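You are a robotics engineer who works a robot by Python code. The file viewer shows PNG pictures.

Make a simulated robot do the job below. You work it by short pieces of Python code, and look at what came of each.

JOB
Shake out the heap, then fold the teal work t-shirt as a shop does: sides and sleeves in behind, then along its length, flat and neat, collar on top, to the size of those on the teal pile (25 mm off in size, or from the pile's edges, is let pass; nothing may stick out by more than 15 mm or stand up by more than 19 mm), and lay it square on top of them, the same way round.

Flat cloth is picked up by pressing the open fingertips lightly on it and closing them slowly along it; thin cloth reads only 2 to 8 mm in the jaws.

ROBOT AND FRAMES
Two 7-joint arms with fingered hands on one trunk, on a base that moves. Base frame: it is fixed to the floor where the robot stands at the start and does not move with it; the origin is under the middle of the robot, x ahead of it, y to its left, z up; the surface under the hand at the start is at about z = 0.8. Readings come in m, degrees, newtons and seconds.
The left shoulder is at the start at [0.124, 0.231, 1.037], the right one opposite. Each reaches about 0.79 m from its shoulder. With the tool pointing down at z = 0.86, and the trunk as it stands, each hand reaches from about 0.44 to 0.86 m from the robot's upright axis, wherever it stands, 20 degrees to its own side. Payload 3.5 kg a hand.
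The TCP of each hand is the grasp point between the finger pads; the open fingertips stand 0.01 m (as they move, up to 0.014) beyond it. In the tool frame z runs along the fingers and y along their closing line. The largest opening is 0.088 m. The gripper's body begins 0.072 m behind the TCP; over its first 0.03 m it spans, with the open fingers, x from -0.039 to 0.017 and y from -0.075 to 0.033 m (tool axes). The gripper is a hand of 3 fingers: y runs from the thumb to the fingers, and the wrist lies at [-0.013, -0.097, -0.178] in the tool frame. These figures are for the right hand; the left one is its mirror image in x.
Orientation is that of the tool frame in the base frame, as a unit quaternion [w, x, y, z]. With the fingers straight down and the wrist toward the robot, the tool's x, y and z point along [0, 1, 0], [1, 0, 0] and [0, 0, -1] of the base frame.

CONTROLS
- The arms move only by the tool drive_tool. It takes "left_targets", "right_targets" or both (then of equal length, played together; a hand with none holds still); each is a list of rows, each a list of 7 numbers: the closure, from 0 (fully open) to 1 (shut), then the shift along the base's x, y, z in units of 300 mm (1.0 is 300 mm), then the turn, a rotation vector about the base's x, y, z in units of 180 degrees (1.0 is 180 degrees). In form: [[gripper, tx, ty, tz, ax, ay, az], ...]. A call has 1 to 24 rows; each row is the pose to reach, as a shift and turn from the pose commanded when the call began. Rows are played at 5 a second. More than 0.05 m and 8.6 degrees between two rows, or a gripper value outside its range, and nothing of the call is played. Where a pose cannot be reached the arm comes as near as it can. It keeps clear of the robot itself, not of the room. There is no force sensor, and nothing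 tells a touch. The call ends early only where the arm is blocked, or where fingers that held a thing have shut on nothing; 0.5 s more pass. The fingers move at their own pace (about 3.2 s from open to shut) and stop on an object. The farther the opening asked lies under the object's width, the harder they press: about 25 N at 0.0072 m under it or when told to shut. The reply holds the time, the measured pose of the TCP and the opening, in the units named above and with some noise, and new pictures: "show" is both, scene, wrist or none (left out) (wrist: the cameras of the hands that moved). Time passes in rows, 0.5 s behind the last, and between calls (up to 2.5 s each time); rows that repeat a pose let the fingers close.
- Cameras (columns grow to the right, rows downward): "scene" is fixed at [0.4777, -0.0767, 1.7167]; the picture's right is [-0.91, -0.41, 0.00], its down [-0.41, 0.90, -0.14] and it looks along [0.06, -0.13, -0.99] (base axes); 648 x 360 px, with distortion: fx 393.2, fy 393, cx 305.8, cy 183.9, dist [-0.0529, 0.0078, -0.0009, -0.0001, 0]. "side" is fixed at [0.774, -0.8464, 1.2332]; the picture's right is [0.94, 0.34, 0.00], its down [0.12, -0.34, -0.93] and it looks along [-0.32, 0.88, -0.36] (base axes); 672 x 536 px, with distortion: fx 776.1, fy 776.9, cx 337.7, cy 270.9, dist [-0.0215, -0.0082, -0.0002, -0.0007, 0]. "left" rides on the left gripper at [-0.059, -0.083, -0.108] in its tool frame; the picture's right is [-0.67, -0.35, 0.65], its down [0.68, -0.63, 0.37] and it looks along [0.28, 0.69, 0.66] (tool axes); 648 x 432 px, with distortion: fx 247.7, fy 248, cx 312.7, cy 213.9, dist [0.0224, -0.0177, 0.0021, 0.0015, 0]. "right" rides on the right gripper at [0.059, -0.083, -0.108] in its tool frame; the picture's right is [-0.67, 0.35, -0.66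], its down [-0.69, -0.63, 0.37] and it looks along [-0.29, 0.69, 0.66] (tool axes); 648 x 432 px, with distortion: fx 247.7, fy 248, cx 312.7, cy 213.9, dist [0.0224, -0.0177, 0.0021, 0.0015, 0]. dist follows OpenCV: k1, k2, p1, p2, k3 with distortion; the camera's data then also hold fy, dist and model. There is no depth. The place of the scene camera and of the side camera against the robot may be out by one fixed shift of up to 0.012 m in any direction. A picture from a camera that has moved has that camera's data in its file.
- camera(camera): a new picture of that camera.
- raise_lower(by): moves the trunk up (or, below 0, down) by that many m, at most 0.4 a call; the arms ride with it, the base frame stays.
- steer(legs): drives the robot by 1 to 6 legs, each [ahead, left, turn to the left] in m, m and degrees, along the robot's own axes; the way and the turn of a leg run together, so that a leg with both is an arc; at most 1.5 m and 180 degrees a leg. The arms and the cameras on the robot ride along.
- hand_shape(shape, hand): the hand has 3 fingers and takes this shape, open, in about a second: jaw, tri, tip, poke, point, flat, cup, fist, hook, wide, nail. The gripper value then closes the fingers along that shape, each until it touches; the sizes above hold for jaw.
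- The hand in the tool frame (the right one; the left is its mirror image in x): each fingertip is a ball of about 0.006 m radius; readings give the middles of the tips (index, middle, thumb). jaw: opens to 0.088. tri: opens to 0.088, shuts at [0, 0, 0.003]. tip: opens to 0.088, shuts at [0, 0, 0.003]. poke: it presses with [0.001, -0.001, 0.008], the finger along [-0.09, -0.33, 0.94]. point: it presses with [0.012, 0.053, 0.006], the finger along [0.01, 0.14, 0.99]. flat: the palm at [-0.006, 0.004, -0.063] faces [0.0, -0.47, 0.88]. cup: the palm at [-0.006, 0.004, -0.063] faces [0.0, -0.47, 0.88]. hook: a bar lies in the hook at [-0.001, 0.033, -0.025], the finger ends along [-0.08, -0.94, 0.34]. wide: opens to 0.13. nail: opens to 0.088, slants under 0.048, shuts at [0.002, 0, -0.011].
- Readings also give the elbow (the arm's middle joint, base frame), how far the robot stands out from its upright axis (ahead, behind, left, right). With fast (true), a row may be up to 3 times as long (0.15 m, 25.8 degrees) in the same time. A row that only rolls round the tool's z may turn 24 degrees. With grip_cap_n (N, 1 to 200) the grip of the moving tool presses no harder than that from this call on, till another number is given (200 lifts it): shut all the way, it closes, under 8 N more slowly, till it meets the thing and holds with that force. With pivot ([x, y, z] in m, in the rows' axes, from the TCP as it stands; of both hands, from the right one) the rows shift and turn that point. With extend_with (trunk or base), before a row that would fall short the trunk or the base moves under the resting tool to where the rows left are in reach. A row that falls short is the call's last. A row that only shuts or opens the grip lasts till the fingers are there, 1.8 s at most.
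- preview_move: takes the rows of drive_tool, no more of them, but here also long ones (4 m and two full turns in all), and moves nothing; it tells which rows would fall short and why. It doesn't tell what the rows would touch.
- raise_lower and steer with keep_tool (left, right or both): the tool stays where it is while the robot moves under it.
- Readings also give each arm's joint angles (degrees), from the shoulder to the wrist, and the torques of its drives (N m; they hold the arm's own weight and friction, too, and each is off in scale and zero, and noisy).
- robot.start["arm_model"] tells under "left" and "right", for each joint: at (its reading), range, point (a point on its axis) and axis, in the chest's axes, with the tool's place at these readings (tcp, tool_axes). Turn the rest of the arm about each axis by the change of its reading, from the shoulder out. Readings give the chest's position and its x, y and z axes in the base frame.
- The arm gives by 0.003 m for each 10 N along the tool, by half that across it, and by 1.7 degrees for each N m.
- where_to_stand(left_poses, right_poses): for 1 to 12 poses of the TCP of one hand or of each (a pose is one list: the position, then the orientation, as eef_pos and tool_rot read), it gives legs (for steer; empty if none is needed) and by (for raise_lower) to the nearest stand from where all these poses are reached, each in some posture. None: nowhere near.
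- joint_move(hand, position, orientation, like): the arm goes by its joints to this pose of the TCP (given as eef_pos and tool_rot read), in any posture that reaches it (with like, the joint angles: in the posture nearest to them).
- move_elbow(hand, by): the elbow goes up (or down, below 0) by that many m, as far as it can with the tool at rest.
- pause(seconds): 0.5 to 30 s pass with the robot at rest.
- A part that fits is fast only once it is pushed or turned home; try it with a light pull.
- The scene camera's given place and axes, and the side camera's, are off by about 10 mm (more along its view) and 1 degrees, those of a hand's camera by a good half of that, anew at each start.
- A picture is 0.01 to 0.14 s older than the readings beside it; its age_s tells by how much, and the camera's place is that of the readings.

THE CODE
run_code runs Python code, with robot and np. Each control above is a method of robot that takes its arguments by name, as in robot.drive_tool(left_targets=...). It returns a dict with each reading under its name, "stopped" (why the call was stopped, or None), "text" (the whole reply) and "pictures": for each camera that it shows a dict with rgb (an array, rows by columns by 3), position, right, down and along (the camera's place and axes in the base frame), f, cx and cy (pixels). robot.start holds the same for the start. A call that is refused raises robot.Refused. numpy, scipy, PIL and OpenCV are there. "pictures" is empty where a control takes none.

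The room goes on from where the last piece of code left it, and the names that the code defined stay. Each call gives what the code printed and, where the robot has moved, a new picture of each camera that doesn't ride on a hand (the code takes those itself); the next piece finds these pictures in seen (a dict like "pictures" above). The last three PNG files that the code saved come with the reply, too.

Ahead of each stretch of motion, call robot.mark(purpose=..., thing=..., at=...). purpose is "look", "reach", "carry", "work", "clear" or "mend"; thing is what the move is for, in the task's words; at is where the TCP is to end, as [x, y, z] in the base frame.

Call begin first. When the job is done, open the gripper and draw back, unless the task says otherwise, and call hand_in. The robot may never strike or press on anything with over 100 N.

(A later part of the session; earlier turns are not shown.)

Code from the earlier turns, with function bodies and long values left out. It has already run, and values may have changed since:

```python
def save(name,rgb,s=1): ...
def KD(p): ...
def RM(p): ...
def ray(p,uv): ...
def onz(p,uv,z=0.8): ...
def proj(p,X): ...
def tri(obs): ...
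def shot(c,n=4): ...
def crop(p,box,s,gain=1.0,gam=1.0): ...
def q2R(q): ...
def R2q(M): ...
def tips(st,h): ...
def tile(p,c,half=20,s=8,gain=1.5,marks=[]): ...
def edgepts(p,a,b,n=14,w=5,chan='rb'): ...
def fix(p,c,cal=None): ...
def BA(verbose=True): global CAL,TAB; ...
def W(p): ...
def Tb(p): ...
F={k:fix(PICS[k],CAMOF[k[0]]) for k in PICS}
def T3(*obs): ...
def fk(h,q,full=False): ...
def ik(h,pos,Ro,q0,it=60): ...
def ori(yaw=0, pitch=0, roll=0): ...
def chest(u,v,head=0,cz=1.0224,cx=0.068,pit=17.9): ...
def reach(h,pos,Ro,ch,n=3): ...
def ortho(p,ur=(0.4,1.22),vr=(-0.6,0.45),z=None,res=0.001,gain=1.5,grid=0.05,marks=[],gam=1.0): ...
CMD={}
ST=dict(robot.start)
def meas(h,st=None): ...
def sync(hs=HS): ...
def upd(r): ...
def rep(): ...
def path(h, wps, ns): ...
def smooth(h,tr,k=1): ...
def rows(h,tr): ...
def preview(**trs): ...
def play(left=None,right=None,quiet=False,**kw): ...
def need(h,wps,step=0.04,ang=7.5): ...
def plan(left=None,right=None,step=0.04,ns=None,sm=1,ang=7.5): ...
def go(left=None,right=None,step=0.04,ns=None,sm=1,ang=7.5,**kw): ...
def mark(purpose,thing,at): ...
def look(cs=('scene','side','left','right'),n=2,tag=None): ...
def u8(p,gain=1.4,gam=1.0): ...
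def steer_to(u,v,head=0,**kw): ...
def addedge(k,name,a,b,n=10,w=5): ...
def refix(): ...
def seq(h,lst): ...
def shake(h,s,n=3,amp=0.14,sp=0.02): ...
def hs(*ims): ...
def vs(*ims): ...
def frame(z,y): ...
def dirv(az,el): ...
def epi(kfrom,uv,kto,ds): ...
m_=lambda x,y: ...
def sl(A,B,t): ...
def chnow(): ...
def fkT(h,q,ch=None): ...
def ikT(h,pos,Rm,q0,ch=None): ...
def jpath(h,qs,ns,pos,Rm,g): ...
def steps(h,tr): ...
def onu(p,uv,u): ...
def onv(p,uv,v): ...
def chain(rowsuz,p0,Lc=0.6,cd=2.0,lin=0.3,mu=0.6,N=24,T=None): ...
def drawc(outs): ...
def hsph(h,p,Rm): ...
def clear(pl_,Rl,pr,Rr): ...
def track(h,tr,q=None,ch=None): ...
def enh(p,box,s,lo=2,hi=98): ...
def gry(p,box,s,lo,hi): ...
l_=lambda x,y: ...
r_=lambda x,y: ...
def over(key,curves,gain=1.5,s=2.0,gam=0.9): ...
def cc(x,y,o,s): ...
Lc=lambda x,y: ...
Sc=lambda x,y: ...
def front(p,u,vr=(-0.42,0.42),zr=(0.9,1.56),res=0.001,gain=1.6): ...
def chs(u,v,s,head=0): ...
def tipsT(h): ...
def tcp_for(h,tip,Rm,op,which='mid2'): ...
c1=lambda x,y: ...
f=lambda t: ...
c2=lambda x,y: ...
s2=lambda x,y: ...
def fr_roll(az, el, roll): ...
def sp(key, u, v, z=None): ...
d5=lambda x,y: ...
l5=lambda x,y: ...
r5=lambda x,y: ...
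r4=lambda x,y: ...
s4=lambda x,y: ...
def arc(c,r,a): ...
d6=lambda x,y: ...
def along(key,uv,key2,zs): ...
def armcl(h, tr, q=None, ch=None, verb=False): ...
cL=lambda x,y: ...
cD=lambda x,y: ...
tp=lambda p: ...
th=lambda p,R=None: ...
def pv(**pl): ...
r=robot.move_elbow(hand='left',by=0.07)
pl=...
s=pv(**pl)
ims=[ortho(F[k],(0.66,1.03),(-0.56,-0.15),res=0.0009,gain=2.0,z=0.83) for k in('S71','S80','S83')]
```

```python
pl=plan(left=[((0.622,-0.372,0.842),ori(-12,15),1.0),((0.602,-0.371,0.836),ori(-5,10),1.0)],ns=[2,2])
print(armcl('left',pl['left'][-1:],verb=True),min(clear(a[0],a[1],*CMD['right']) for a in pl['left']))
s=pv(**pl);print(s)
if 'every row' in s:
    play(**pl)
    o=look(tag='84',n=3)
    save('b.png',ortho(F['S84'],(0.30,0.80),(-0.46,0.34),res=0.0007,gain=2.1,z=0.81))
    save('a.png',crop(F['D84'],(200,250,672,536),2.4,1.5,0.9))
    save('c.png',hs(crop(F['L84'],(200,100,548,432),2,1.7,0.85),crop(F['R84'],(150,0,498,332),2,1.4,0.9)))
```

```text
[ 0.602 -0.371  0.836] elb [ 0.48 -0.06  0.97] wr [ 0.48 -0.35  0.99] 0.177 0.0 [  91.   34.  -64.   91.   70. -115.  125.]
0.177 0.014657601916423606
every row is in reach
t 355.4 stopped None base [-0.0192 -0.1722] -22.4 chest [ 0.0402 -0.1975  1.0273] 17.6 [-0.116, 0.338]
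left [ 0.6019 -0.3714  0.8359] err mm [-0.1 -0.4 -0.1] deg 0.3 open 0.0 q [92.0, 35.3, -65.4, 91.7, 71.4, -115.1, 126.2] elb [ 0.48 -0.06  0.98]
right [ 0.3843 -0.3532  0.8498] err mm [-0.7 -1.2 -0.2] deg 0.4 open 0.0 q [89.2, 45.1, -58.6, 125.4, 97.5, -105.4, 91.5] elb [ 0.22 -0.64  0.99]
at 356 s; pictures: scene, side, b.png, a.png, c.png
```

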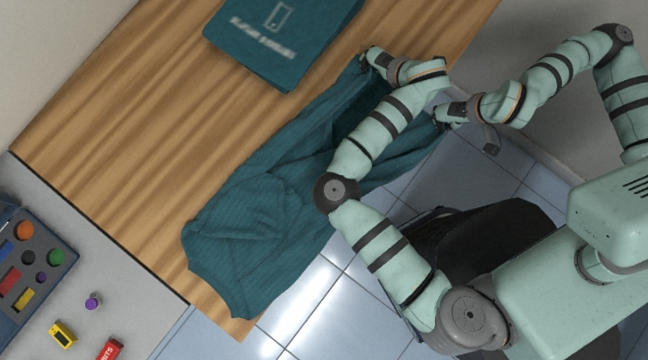

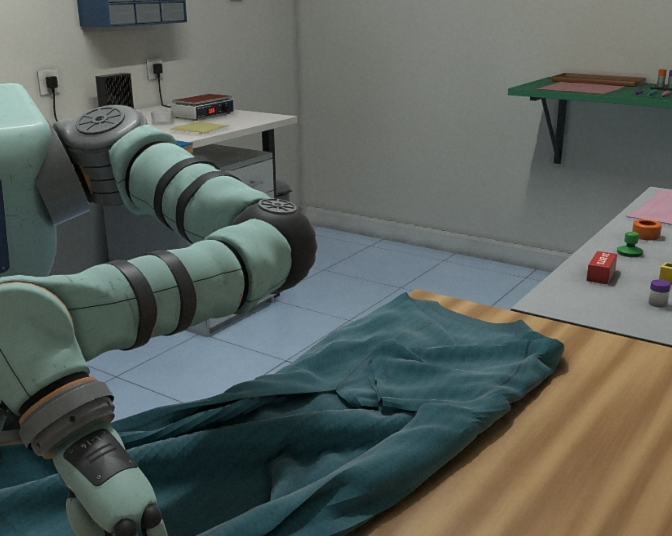

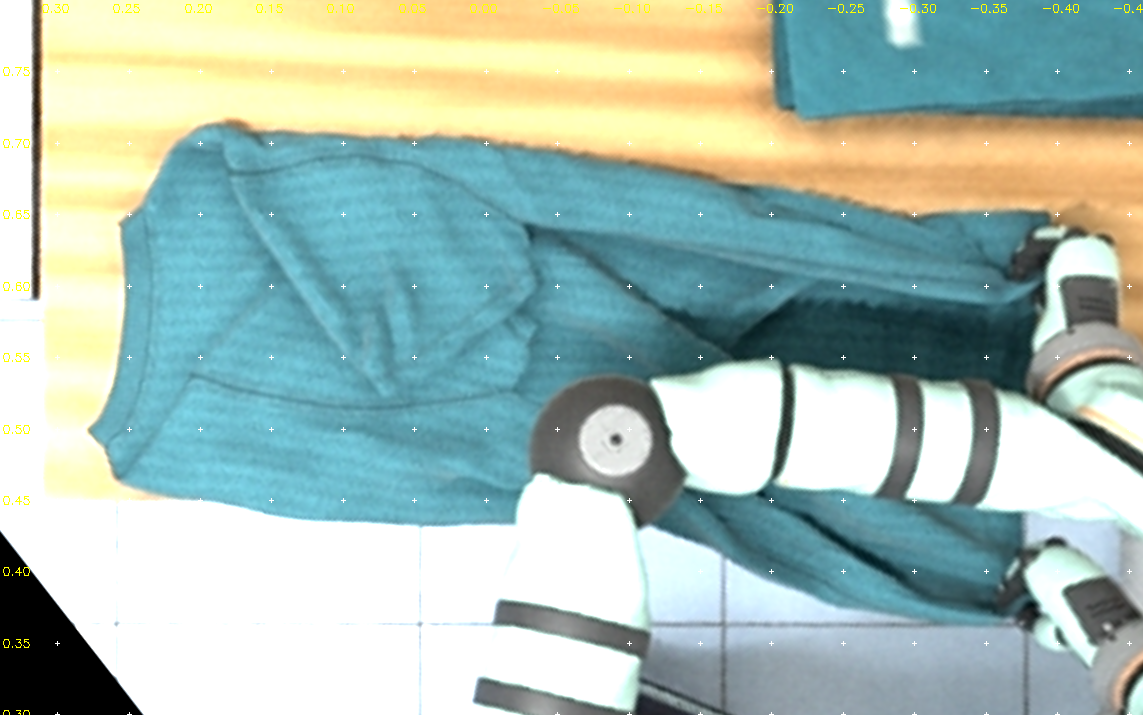

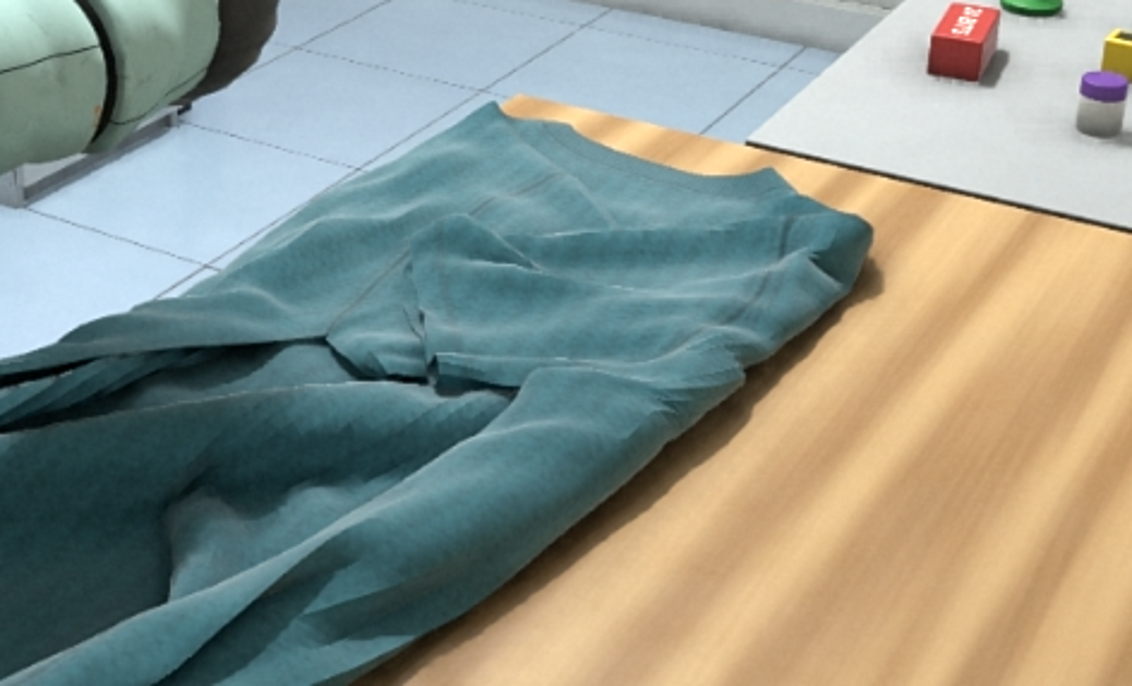

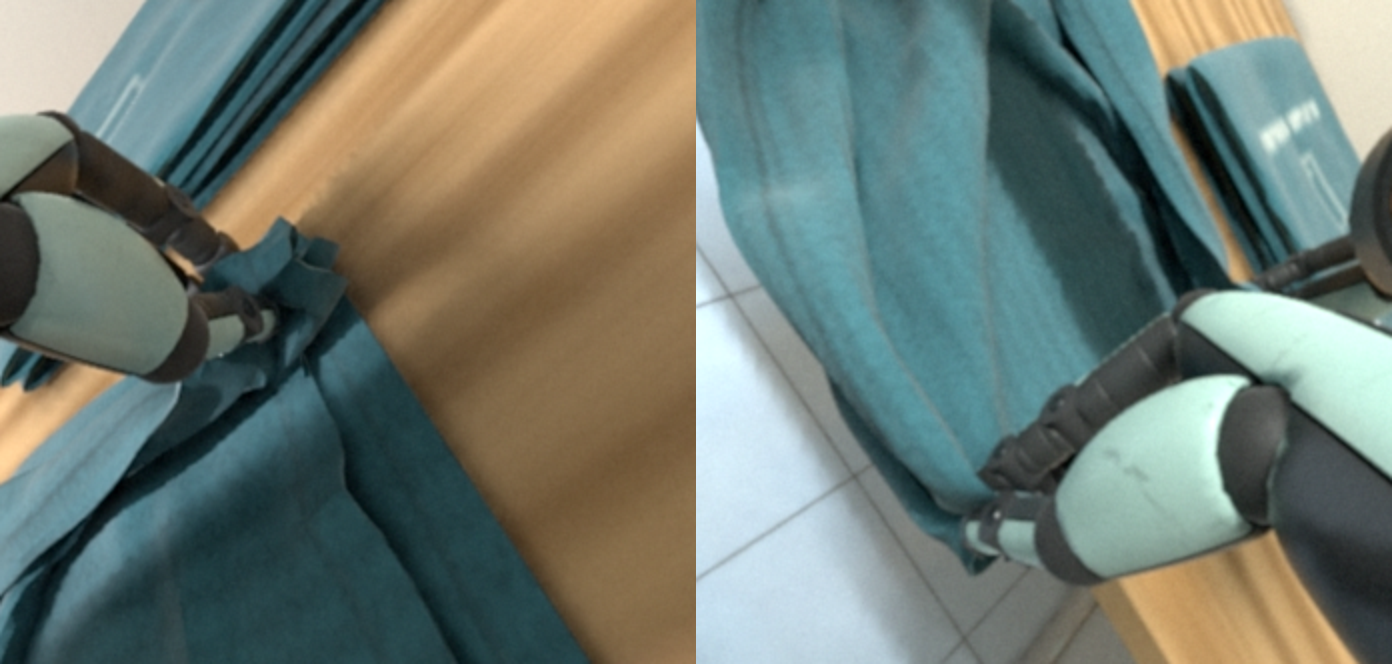

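```python
Rl=ori(-5,6)
mark('work','teal work t-shirt (slide the hem end in line)',(0.64,-0.372,0.816))
pl=plan(left=[((0.602,-0.371,0.822),Rl,1.0),((0.602,-0.371,0.8155),Rl,1.0)],ns=[1,1],sm=0)
play(**pl);print(ST['left_joint torques'],tipsT('left').round(4))
pl=plan(left=[((0.642,-0.371,0.8155),Rl,1.0)],right=[((0.402,-0.36,0.866),ori(15,-12),1.0)],ns=[5],sm=0)
s=pv(**pl);print(s)
if 'every row' in s:
    play(**pl);print(ST['left_joint torques'])
    o=look(tag='85',n=3)
    save('b.png',ortho(F['S85'],(0.30,0.80),(-0.46,0.34),res=0.0007,gain=2.1,z=0.81))
    save('c.png',hs(crop(F['L85'],(200,100,548,432),2,1.7,0.85),crop(F['R85'],(150,0,498,332),2,1.4,0.9)))
```

```text
t 356.4 stopped None base [-0.0192 -0.1722] -22.4 chest [ 0.0402 -0.1974  1.0274] 17.6 [-0.116, 0.338]
left [ 0.6016 -0.3712  0.816 ] err mm [-0.4 -0.2  0.5] deg 0.1 open 0.0 q [90.6, 34.5, -64.9, 88.8, 72.3, -112.1, 123.3] elb [ 0.47 -0.06  0.97]
right [ 0.3843 -0.3531  0.8498] err mm [-0.7 -1.1 -0.2] deg 0.4 open 0.0 q [89.2, 45.1, -58.6, 125.4, 97.5, -105.4, 91.5] elb [ 0.22 -0.64  0.99]
[14.1, 2.83, 4.08, 3.33, -0.02, 0.1, 0.15] [[ 0.6084 -0.3765  0.814 ]
 [ 0.6029 -0.3608  0.8137]
 [ 0.5978 -0.3741  0.8141]]
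every row is in reach
t 358.1 stopped None base [-0.0192 -0.1722] -22.4 chest [ 0.0404 -0.1975  1.0273] 17.6 [-0.116, 0.338]
left [ 0.6421 -0.3716  0.8158] err mm [ 0.1 -0.6  0.3] deg 0.2 open 0.0 q [91.2, 33.8, -63.8, 79.8, 68.5, -103.9, 113.4] elb [ 0.47 -0.06  0.98]
right [ 0.4011 -0.361   0.8657] err mm [-0.9 -1.  -0.3] deg 0.3 open 0.0 q [92.3, 45.0, -57.9, 119.9, 102.8, -105.9, 88.1] elb [ 0.23 -0.64  1.01]
[15.11, 4.1, 4.01, 3.17, -0.36, -0.04, 0.14]
at 360 s; pictures: scene, side, b.png, c.png
```

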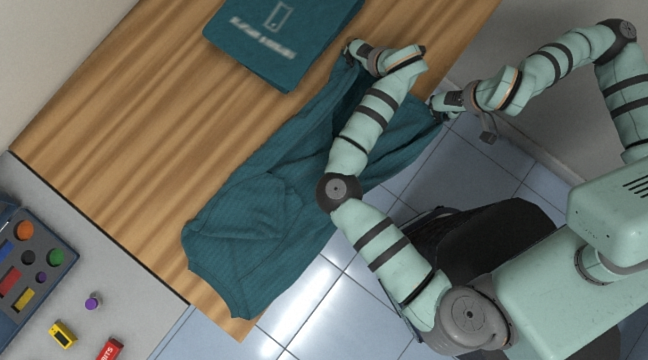

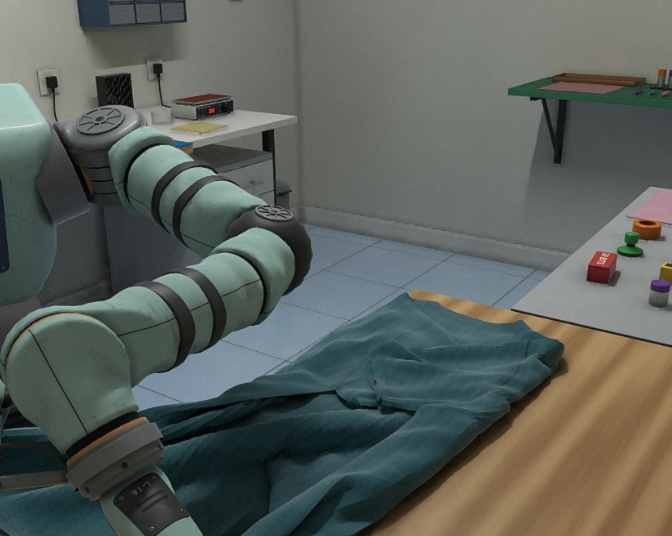

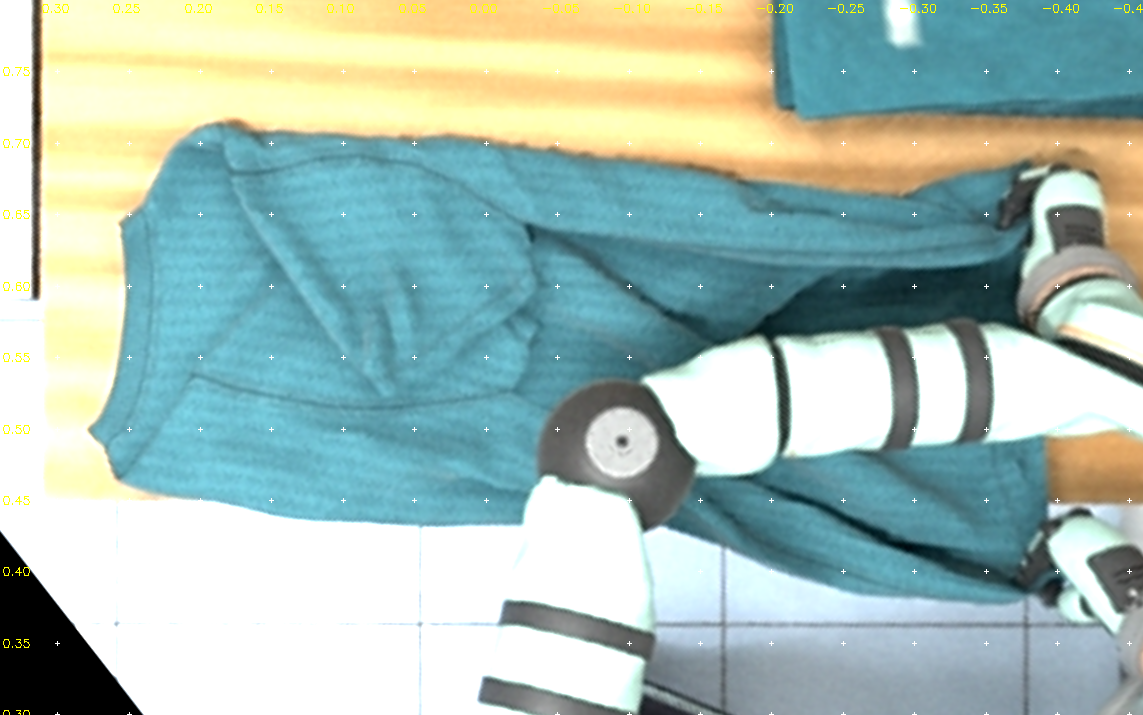

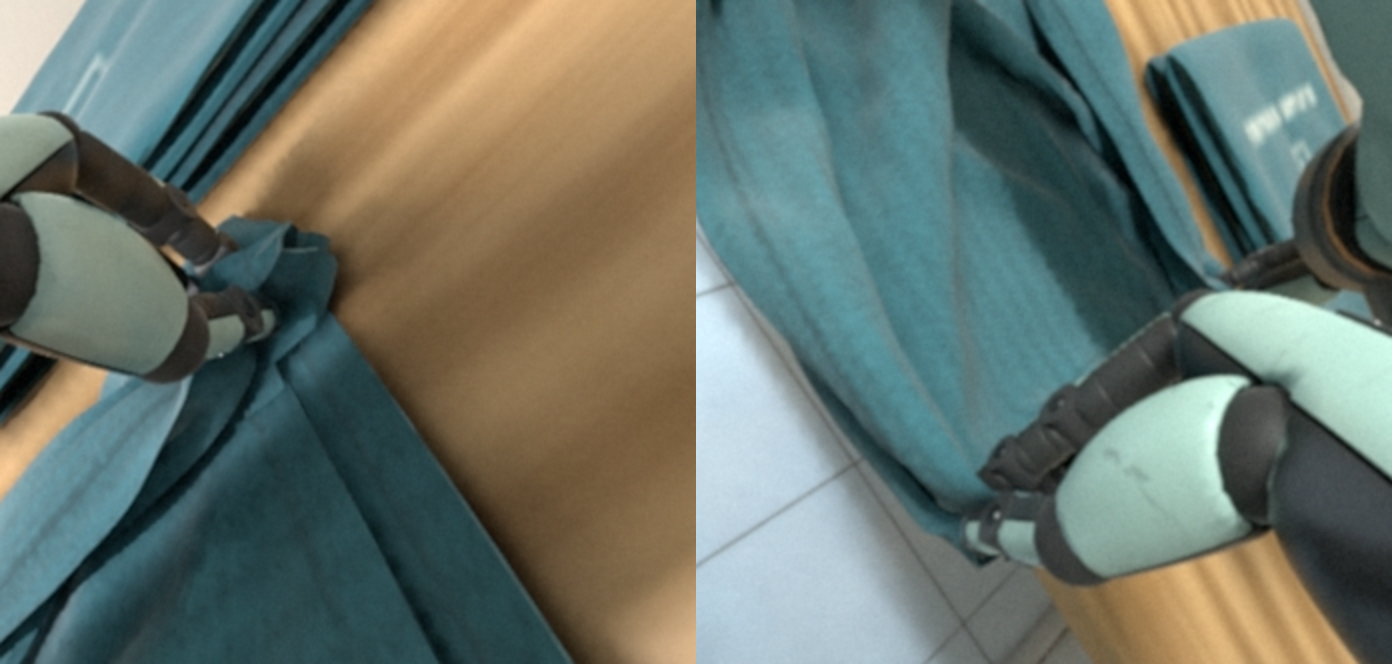

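```python
g=0.62;op=0.033;Rs=ori(-5,-10)
tp=lambda p:tcp_for('left',p,Rs,op)
mark('clear','teal work t-shirt (far hem corner)',(0.66,-0.27,0.92))
p0=np.array([0.642,-0.371,0.819])
play(left=[(p0,Rl,1.0),(p0,Rl,g)],quiet=True)
pl=plan(left=[(tp((0.668,-0.373,0.8175)),Rs,g),(tp((0.635,-0.371,0.8165)),Rs,g),(tp((0.598,-0.369,0.8135)),Rs,g),(tp((0.595,-0.365,0.85)),Rs,g),((0.66,-0.27,0.92),ori(-25,0),0.7)],ns=[3,2,2,1,4],sm=0)
print(min(clear(a[0],a[1],*CMD['right']) for a in pl['left']),steps('left',pl['left']))
s=pv(**pl);print(s)
if 'every row' in s:
    play(left=pl['left'][:8],quiet=True);o=look(('left',),tag='86a',n=1);play(left=pl['left'][8:])
    o=look(tag='86',n=3)
    save('b.png',ortho(F['S86'],(0.30,0.80),(-0.46,0.34),res=0.0007,gain=2.1,z=0.81))
    save('a.png',crop(F['D86'],(0,300,500,536),2.4,1.5,0.9))
    save('c.png',hs(crop(F['L86a'],(200,100,548,432),2,1.7,0.85),crop(F['L86'],(300,100,648,432),2,1.7,0.85)))
```

```text
0.028912905385683998 (np.float64(0.03684087403957727), np.float64(5.584476406177467))
every row is in reach
t 365.1 stopped None base [-0.0192 -0.1722] -22.4 chest [ 0.0403 -0.1971  1.0277] 17.5 [-0.116, 0.338]
left [ 0.6603 -0.2697  0.9198] err mm [ 0.3  0.3 -0.2] deg 0.3 open 0.0251 q [88.4, 54.7, -46.8, 91.9, 88.1, -100.7, 79.4] elb [0.48 0.04 1.01]
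right [ 0.4012 -0.3608  0.8655] err mm [-0.8 -0.8 -0.5] deg 0.3 open 0.0 q [92.2, 45.0, -57.9, 119.9, 102.7, -105.9, 88.0] elb [ 0.23 -0.64  1.  ]
at 365 s; pictures: scene, side, b.png, a.png, c.png
```

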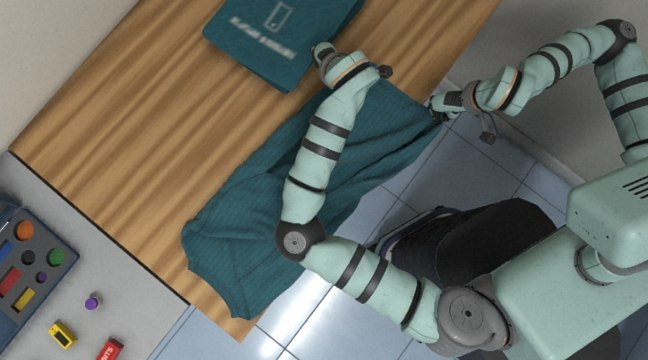

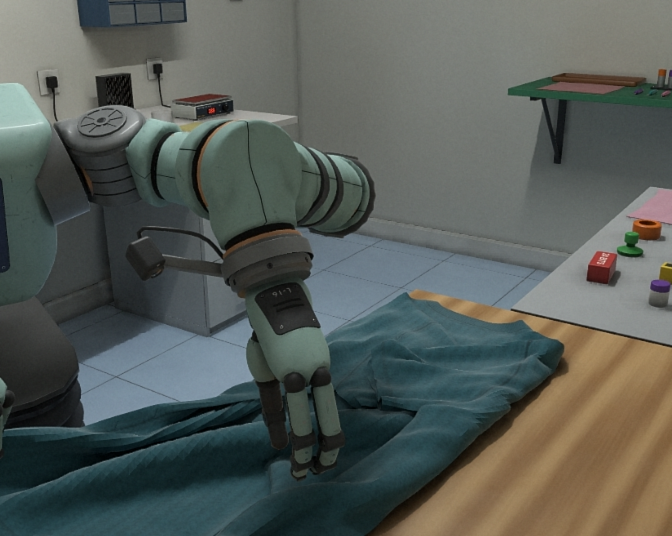

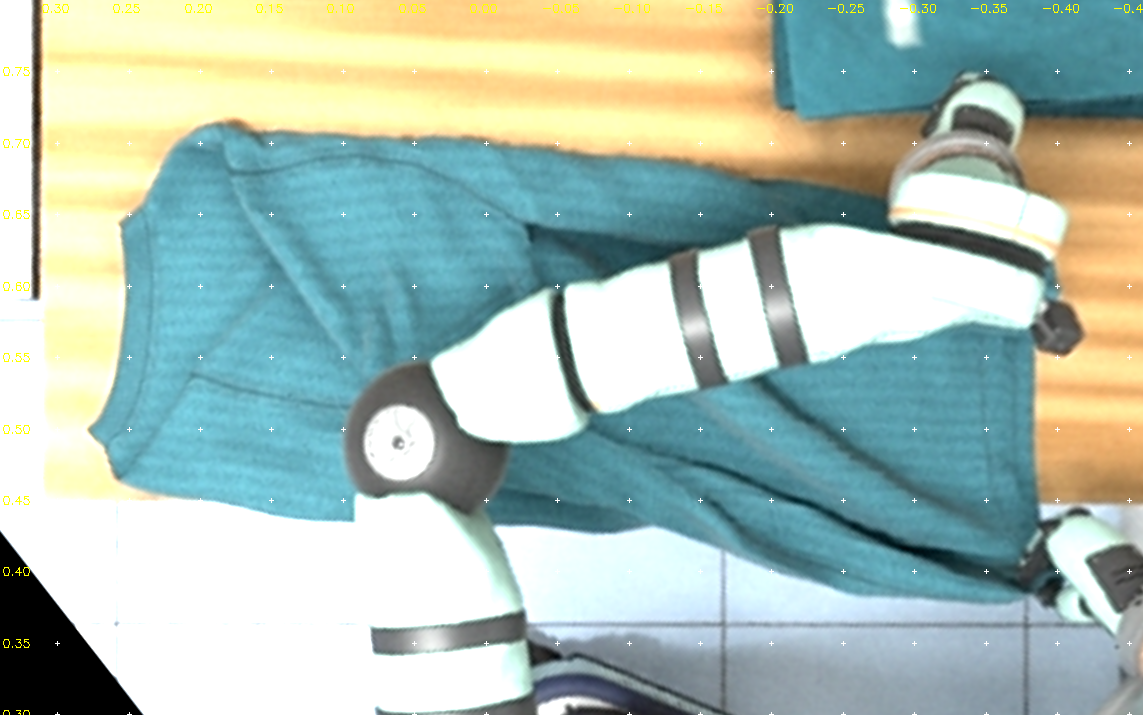

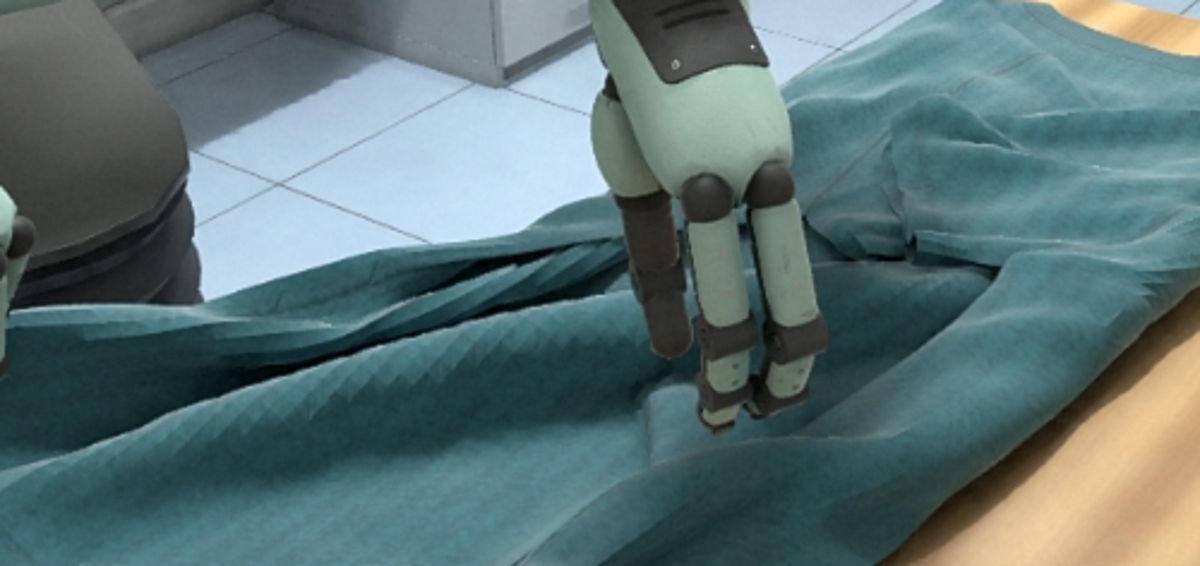

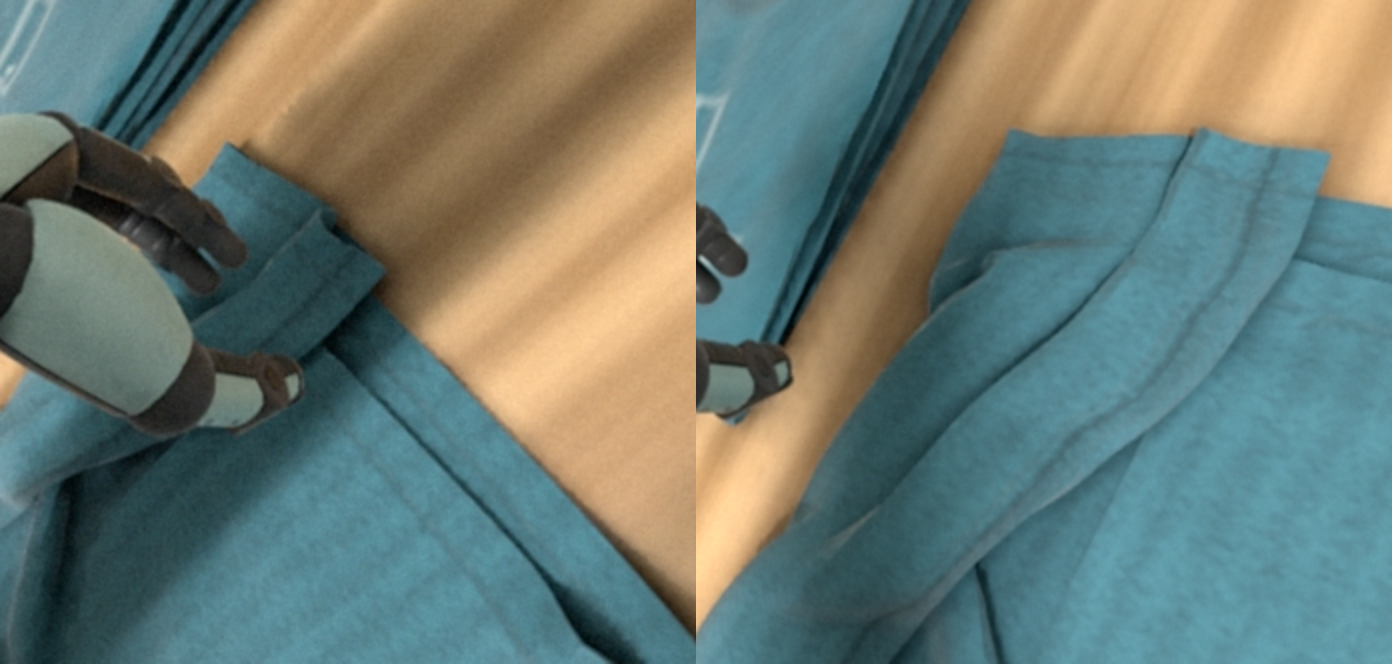

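```python
pe=np.array([0.490,-0.381,0.827]);Re=ori(12,-22)
mark('work','teal work t-shirt (fold the near side in)',pe)
pl=plan(right=[((0.423,-0.370,0.848),ori(14,-15),1.0),((0.457,-0.378,0.838),ori(13,-19),1.0),(pe,Re,1.0)],ns=[2,3,3])
print(min(clear(*CMD['left'],a[0],a[1]) for a in pl['right']))
s=pv(**pl);print(s)
if 'every row' in s:
    play(**pl)
    o=look(tag='87',n=3)
    save('b.png',ortho(F['S87'],(0.30,0.80),(-0.46,0.34),res=0.0007,gain=2.1,z=0.81))
    save('a.png',crop(F['D87'],(0,300,500,536),2.4,1.5,0.9))
    save('c.png',hs(crop(F['R87'],(0,0,400,432),1.7,1.5,0.9),crop(F['L87'],(300,100,648,432),2,1.7,0.85)))
```

```text
0.04515593194958516
every row is in reach
t 367.2 stopped None base [-0.0192 -0.1722] -22.4 chest [ 0.0405 -0.1969  1.0273] 17.6 [-0.116, 0.338]
left [ 0.6599 -0.2697  0.9198] err mm [-0.1  0.3 -0.2] deg 0.3 open 0.0251 q [88.6, 54.7, -46.9, 92.0, 88.2, -100.8, 79.7] elb [0.48 0.04 1.01]
right [ 0.4897 -0.3812  0.8268] err mm [-0.3 -0.2 -0.2] deg 0.1 open 0.0 q [93.1, 33.5, -59.5, 88.3, 105.0, -106.5, 70.7] elb [ 0.26 -0.59  0.99]
at 367 s; pictures: scene, side, b.png, a.png, c.png
```

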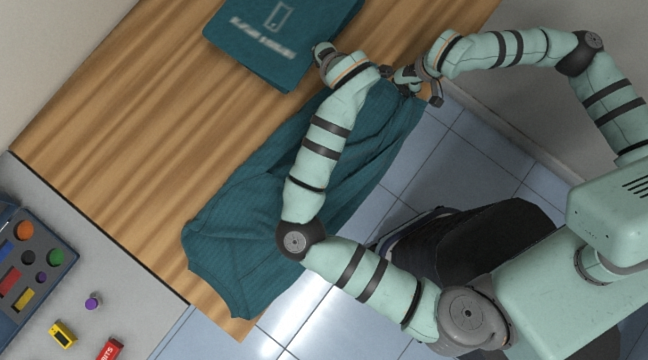

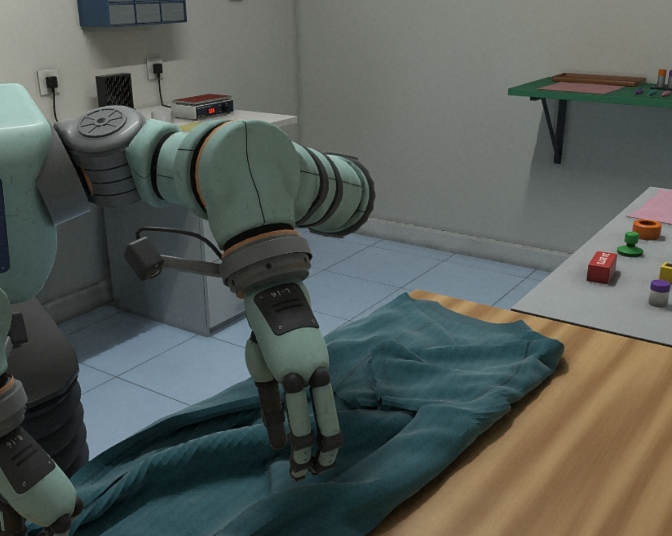

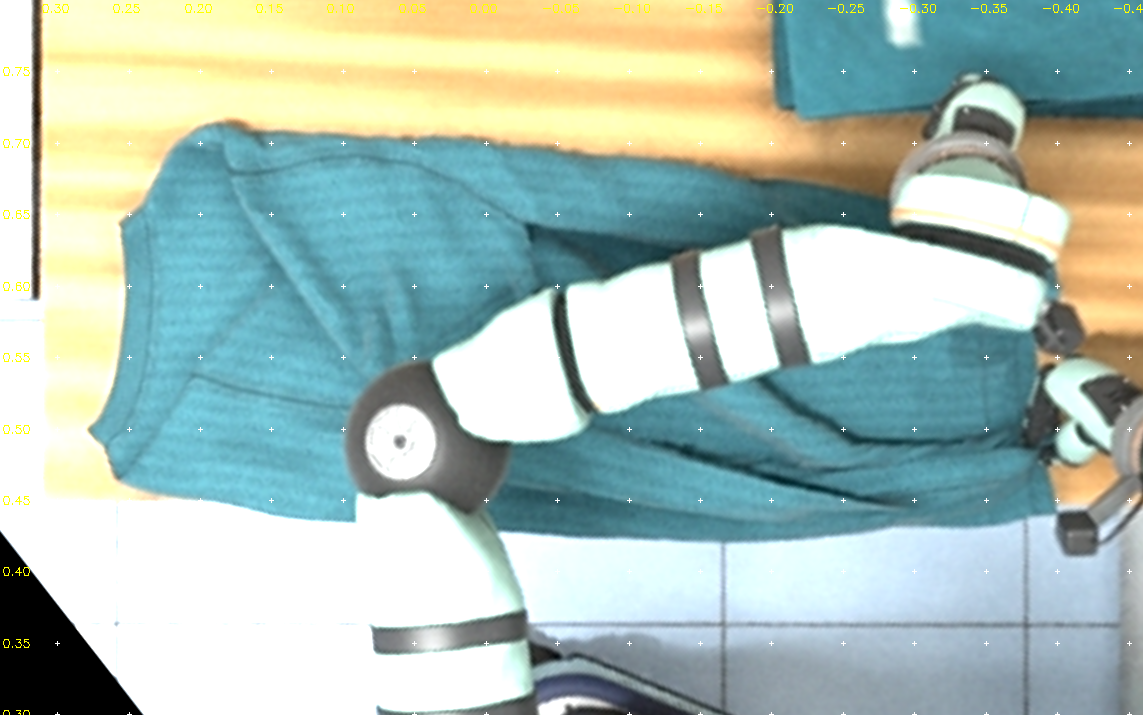

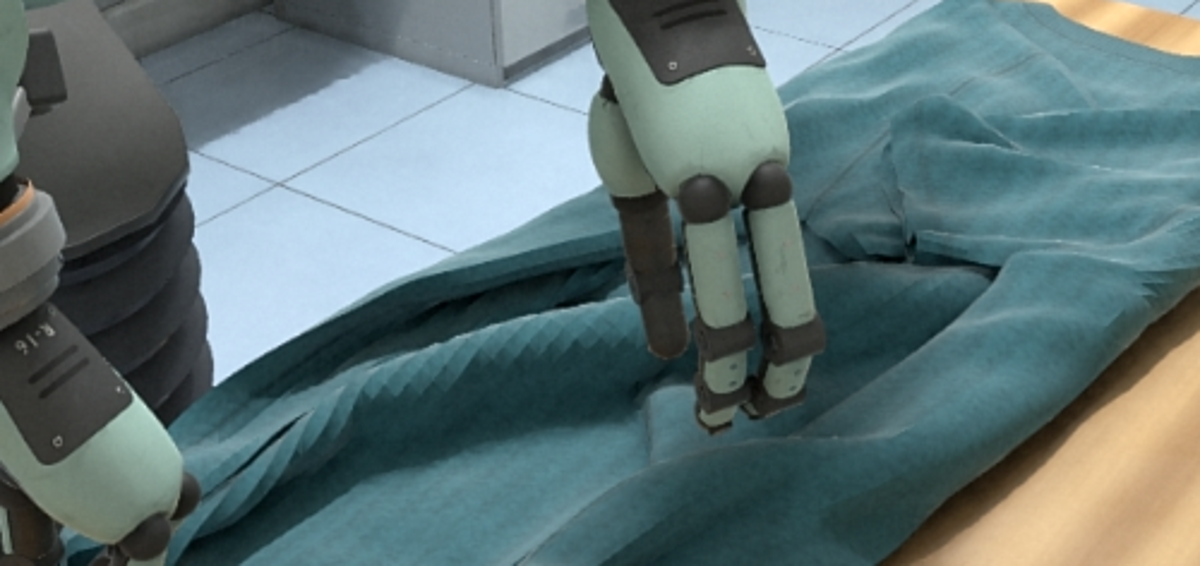

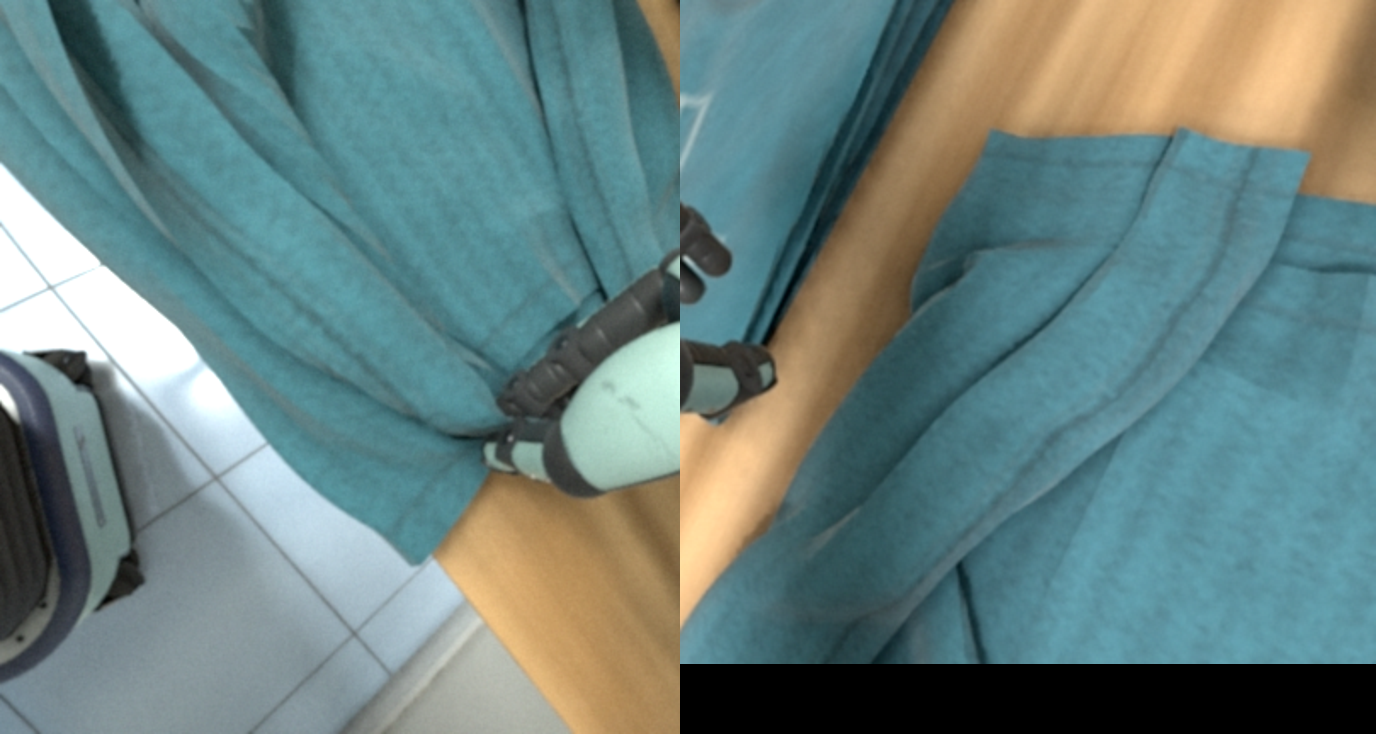

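```python
pe=np.array([0.523,-0.390,0.832]);Re=ori(12,-22)
pl=plan(right=[((0.505,-0.388,0.839),Re,1.0),(pe,Re,1.0)],left=[((0.675,-0.26,0.925),ori(-25,0),0.6),((0.69,-0.25,0.93),ori(-25,0),0.5)],ns=[2,2])
print(min(clear(b[0],b[1],a[0],a[1]) for a,b in zip(pl['right'],pl['left'])))
s=pv(**pl);print(s)
if 'every row' in s:
    play(**pl)
    o=look(tag='88',n=3)
    save('b.png',ortho(F['S88'],(0.30,0.80),(-0.46,0.34),res=0.0007,gain=2.1,z=0.81))
    save('a.png',crop(F['D88'],(0,300,500,536),2.4,1.5,0.9))
    save('c.png',crop(F['R88'],(0,0,400,432),2,1.5,0.9))
```

```text
0.051827810939255384
every row is in reach
t 369.3 stopped None base [-0.0192 -0.1722] -22.4 chest [ 0.0408 -0.1967  1.0273] 17.6 [-0.116, 0.338]
left [ 0.6901 -0.2498  0.93  ] err mm [0.1 0.2 0. ] deg 0.3 open 0.0438 q [88.8, 55.7, -44.9, 86.1, 88.8, -98.5, 71.9] elb [0.48 0.05 1.02]
right [ 0.5223 -0.3914  0.8315] err mm [-0.7 -1.4 -0.5] deg 0.1 open 0.0 q [94.7, 30.2, -58.2, 77.9, 104.3, -105.6, 63.3] elb [ 0.27 -0.58  0.99]
at 369 s; pictures: scene, side, b.png, a.png, c.png
```

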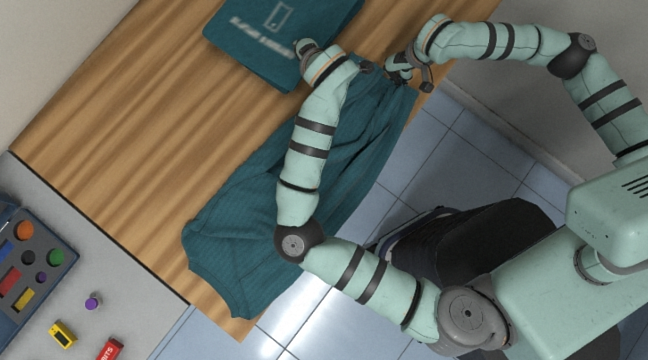

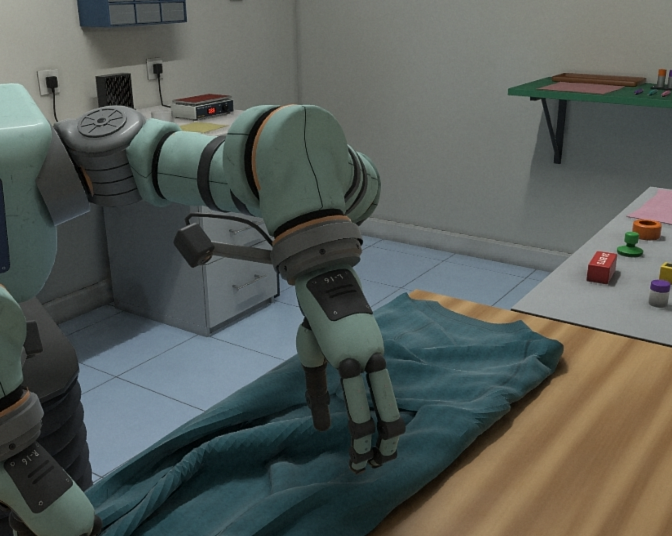

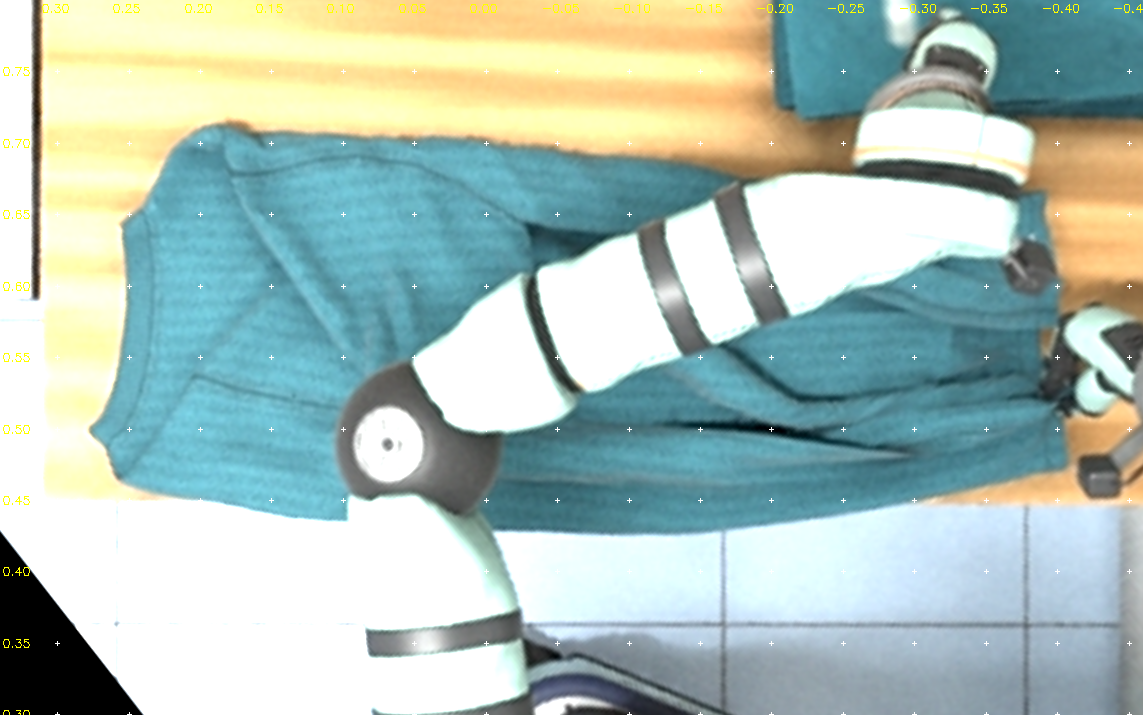

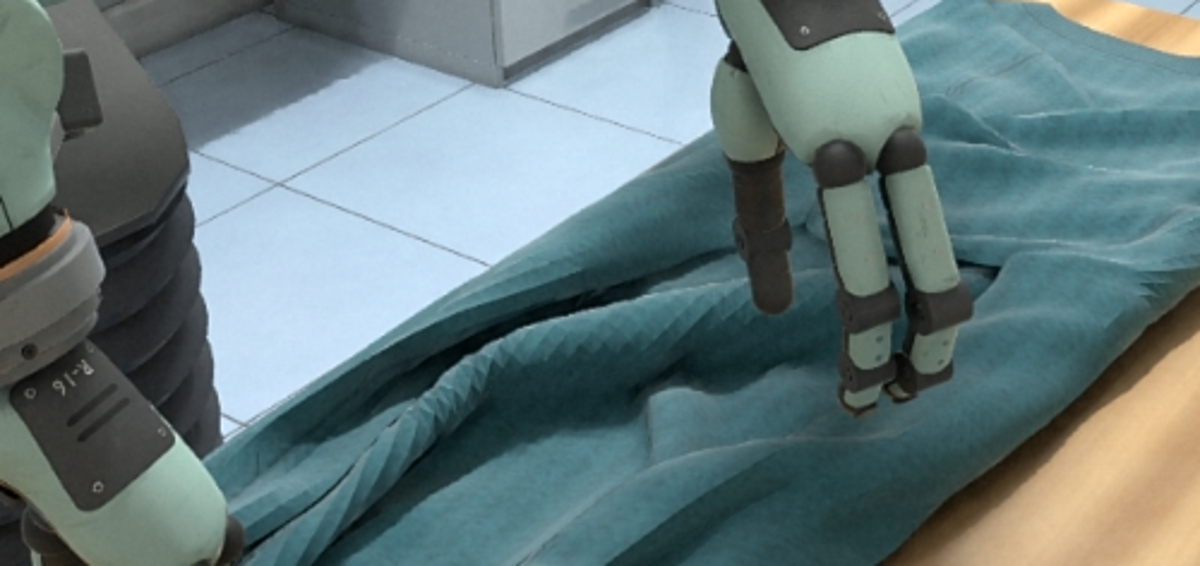

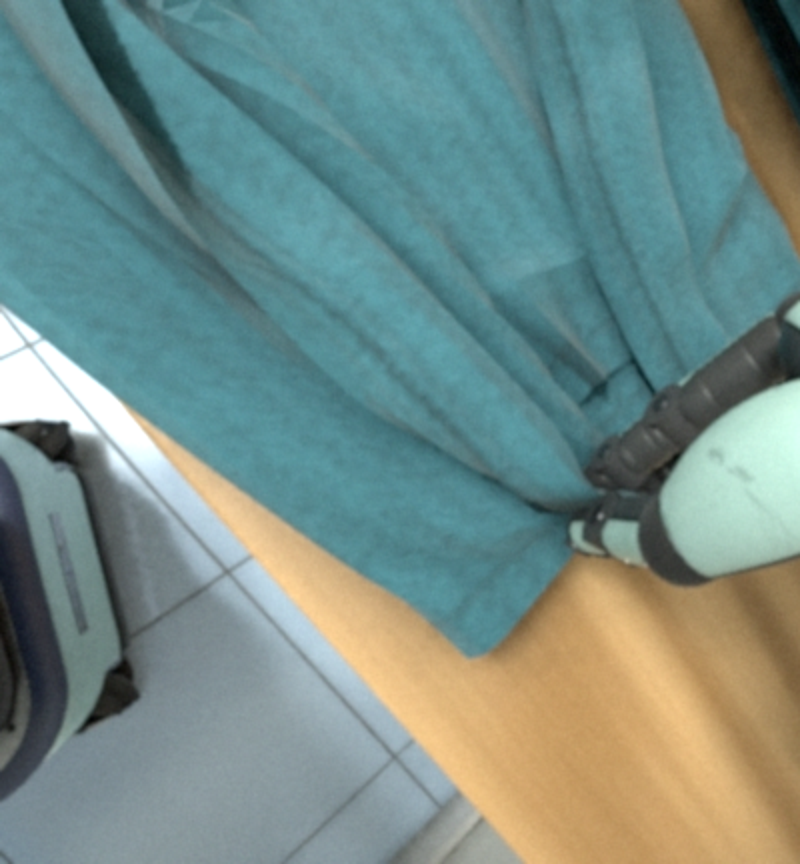

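```python
print('corner',T3(('R88',cc(475,655,(0,0),2)),sp('S88',0.473,-0.406,0.81)))
cD=lambda x,y:('D88',cc(x,y,(0,300),2.4))
def rayhit(key,uv,skey,pts,z=0.81):
    # best match of a pixel with a polyline read off an ortho picture
    P=np.array(pts);best=None
    for i in range(len(P)-1):
        for t in np.linspace(0,1,21):
            q=P[i]*(1-t)+P[i+1]*t;X,e=T3((key,uv),sp(skey,q[0],q[1],z));ee=np.abs(e).sum()
            if best is None or ee<best[1]:best=(X,ee)
    return best[0].round(3),round(best[1],1)
rid=[(0.635,-0.04),(0.56,-0.15),(0.515,-0.22),(0.52,-0.27),(0.54,-0.36)]
for xy in[(690,285),(520,330),(430,395),(330,490)]: print('ridge',rayhit(*cD(*xy),'S88',rid))
fl=[(0.52,-0.03),(0.503,-0.12),(0.495,-0.2),(0.48,-0.29)]
for xy in[(600,270),(480,305),(330,385)]: print('flap edge',rayhit(*cD(*xy),'S88',fl))
save('a.png',crop(F['D88'],(60,360,330,536),5,1.9,0.9))
```

```text
corner (array([ 0.4743, -0.4112,  0.7986]), [[-1.3, 2.2], [-0.5, -0.2]])
ridge (array([ 0.558, -0.142,  0.845]), np.float64(1.8))
ridge (array([ 0.521, -0.2  ,  0.843]), np.float64(1.5))
ridge (array([ 0.517, -0.243,  0.838]), np.float64(0.4))
ridge (array([ 0.527, -0.3  ,  0.836]), np.float64(0.4))
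flap edge (array([ 0.501, -0.129,  0.827]), np.float64(0.4))
flap edge (array([ 0.494, -0.192,  0.841]), np.float64(0.4))
flap edge (array([ 0.483, -0.261,  0.839]), np.float64(1.4))
at 369 s; pictures: a.png
```

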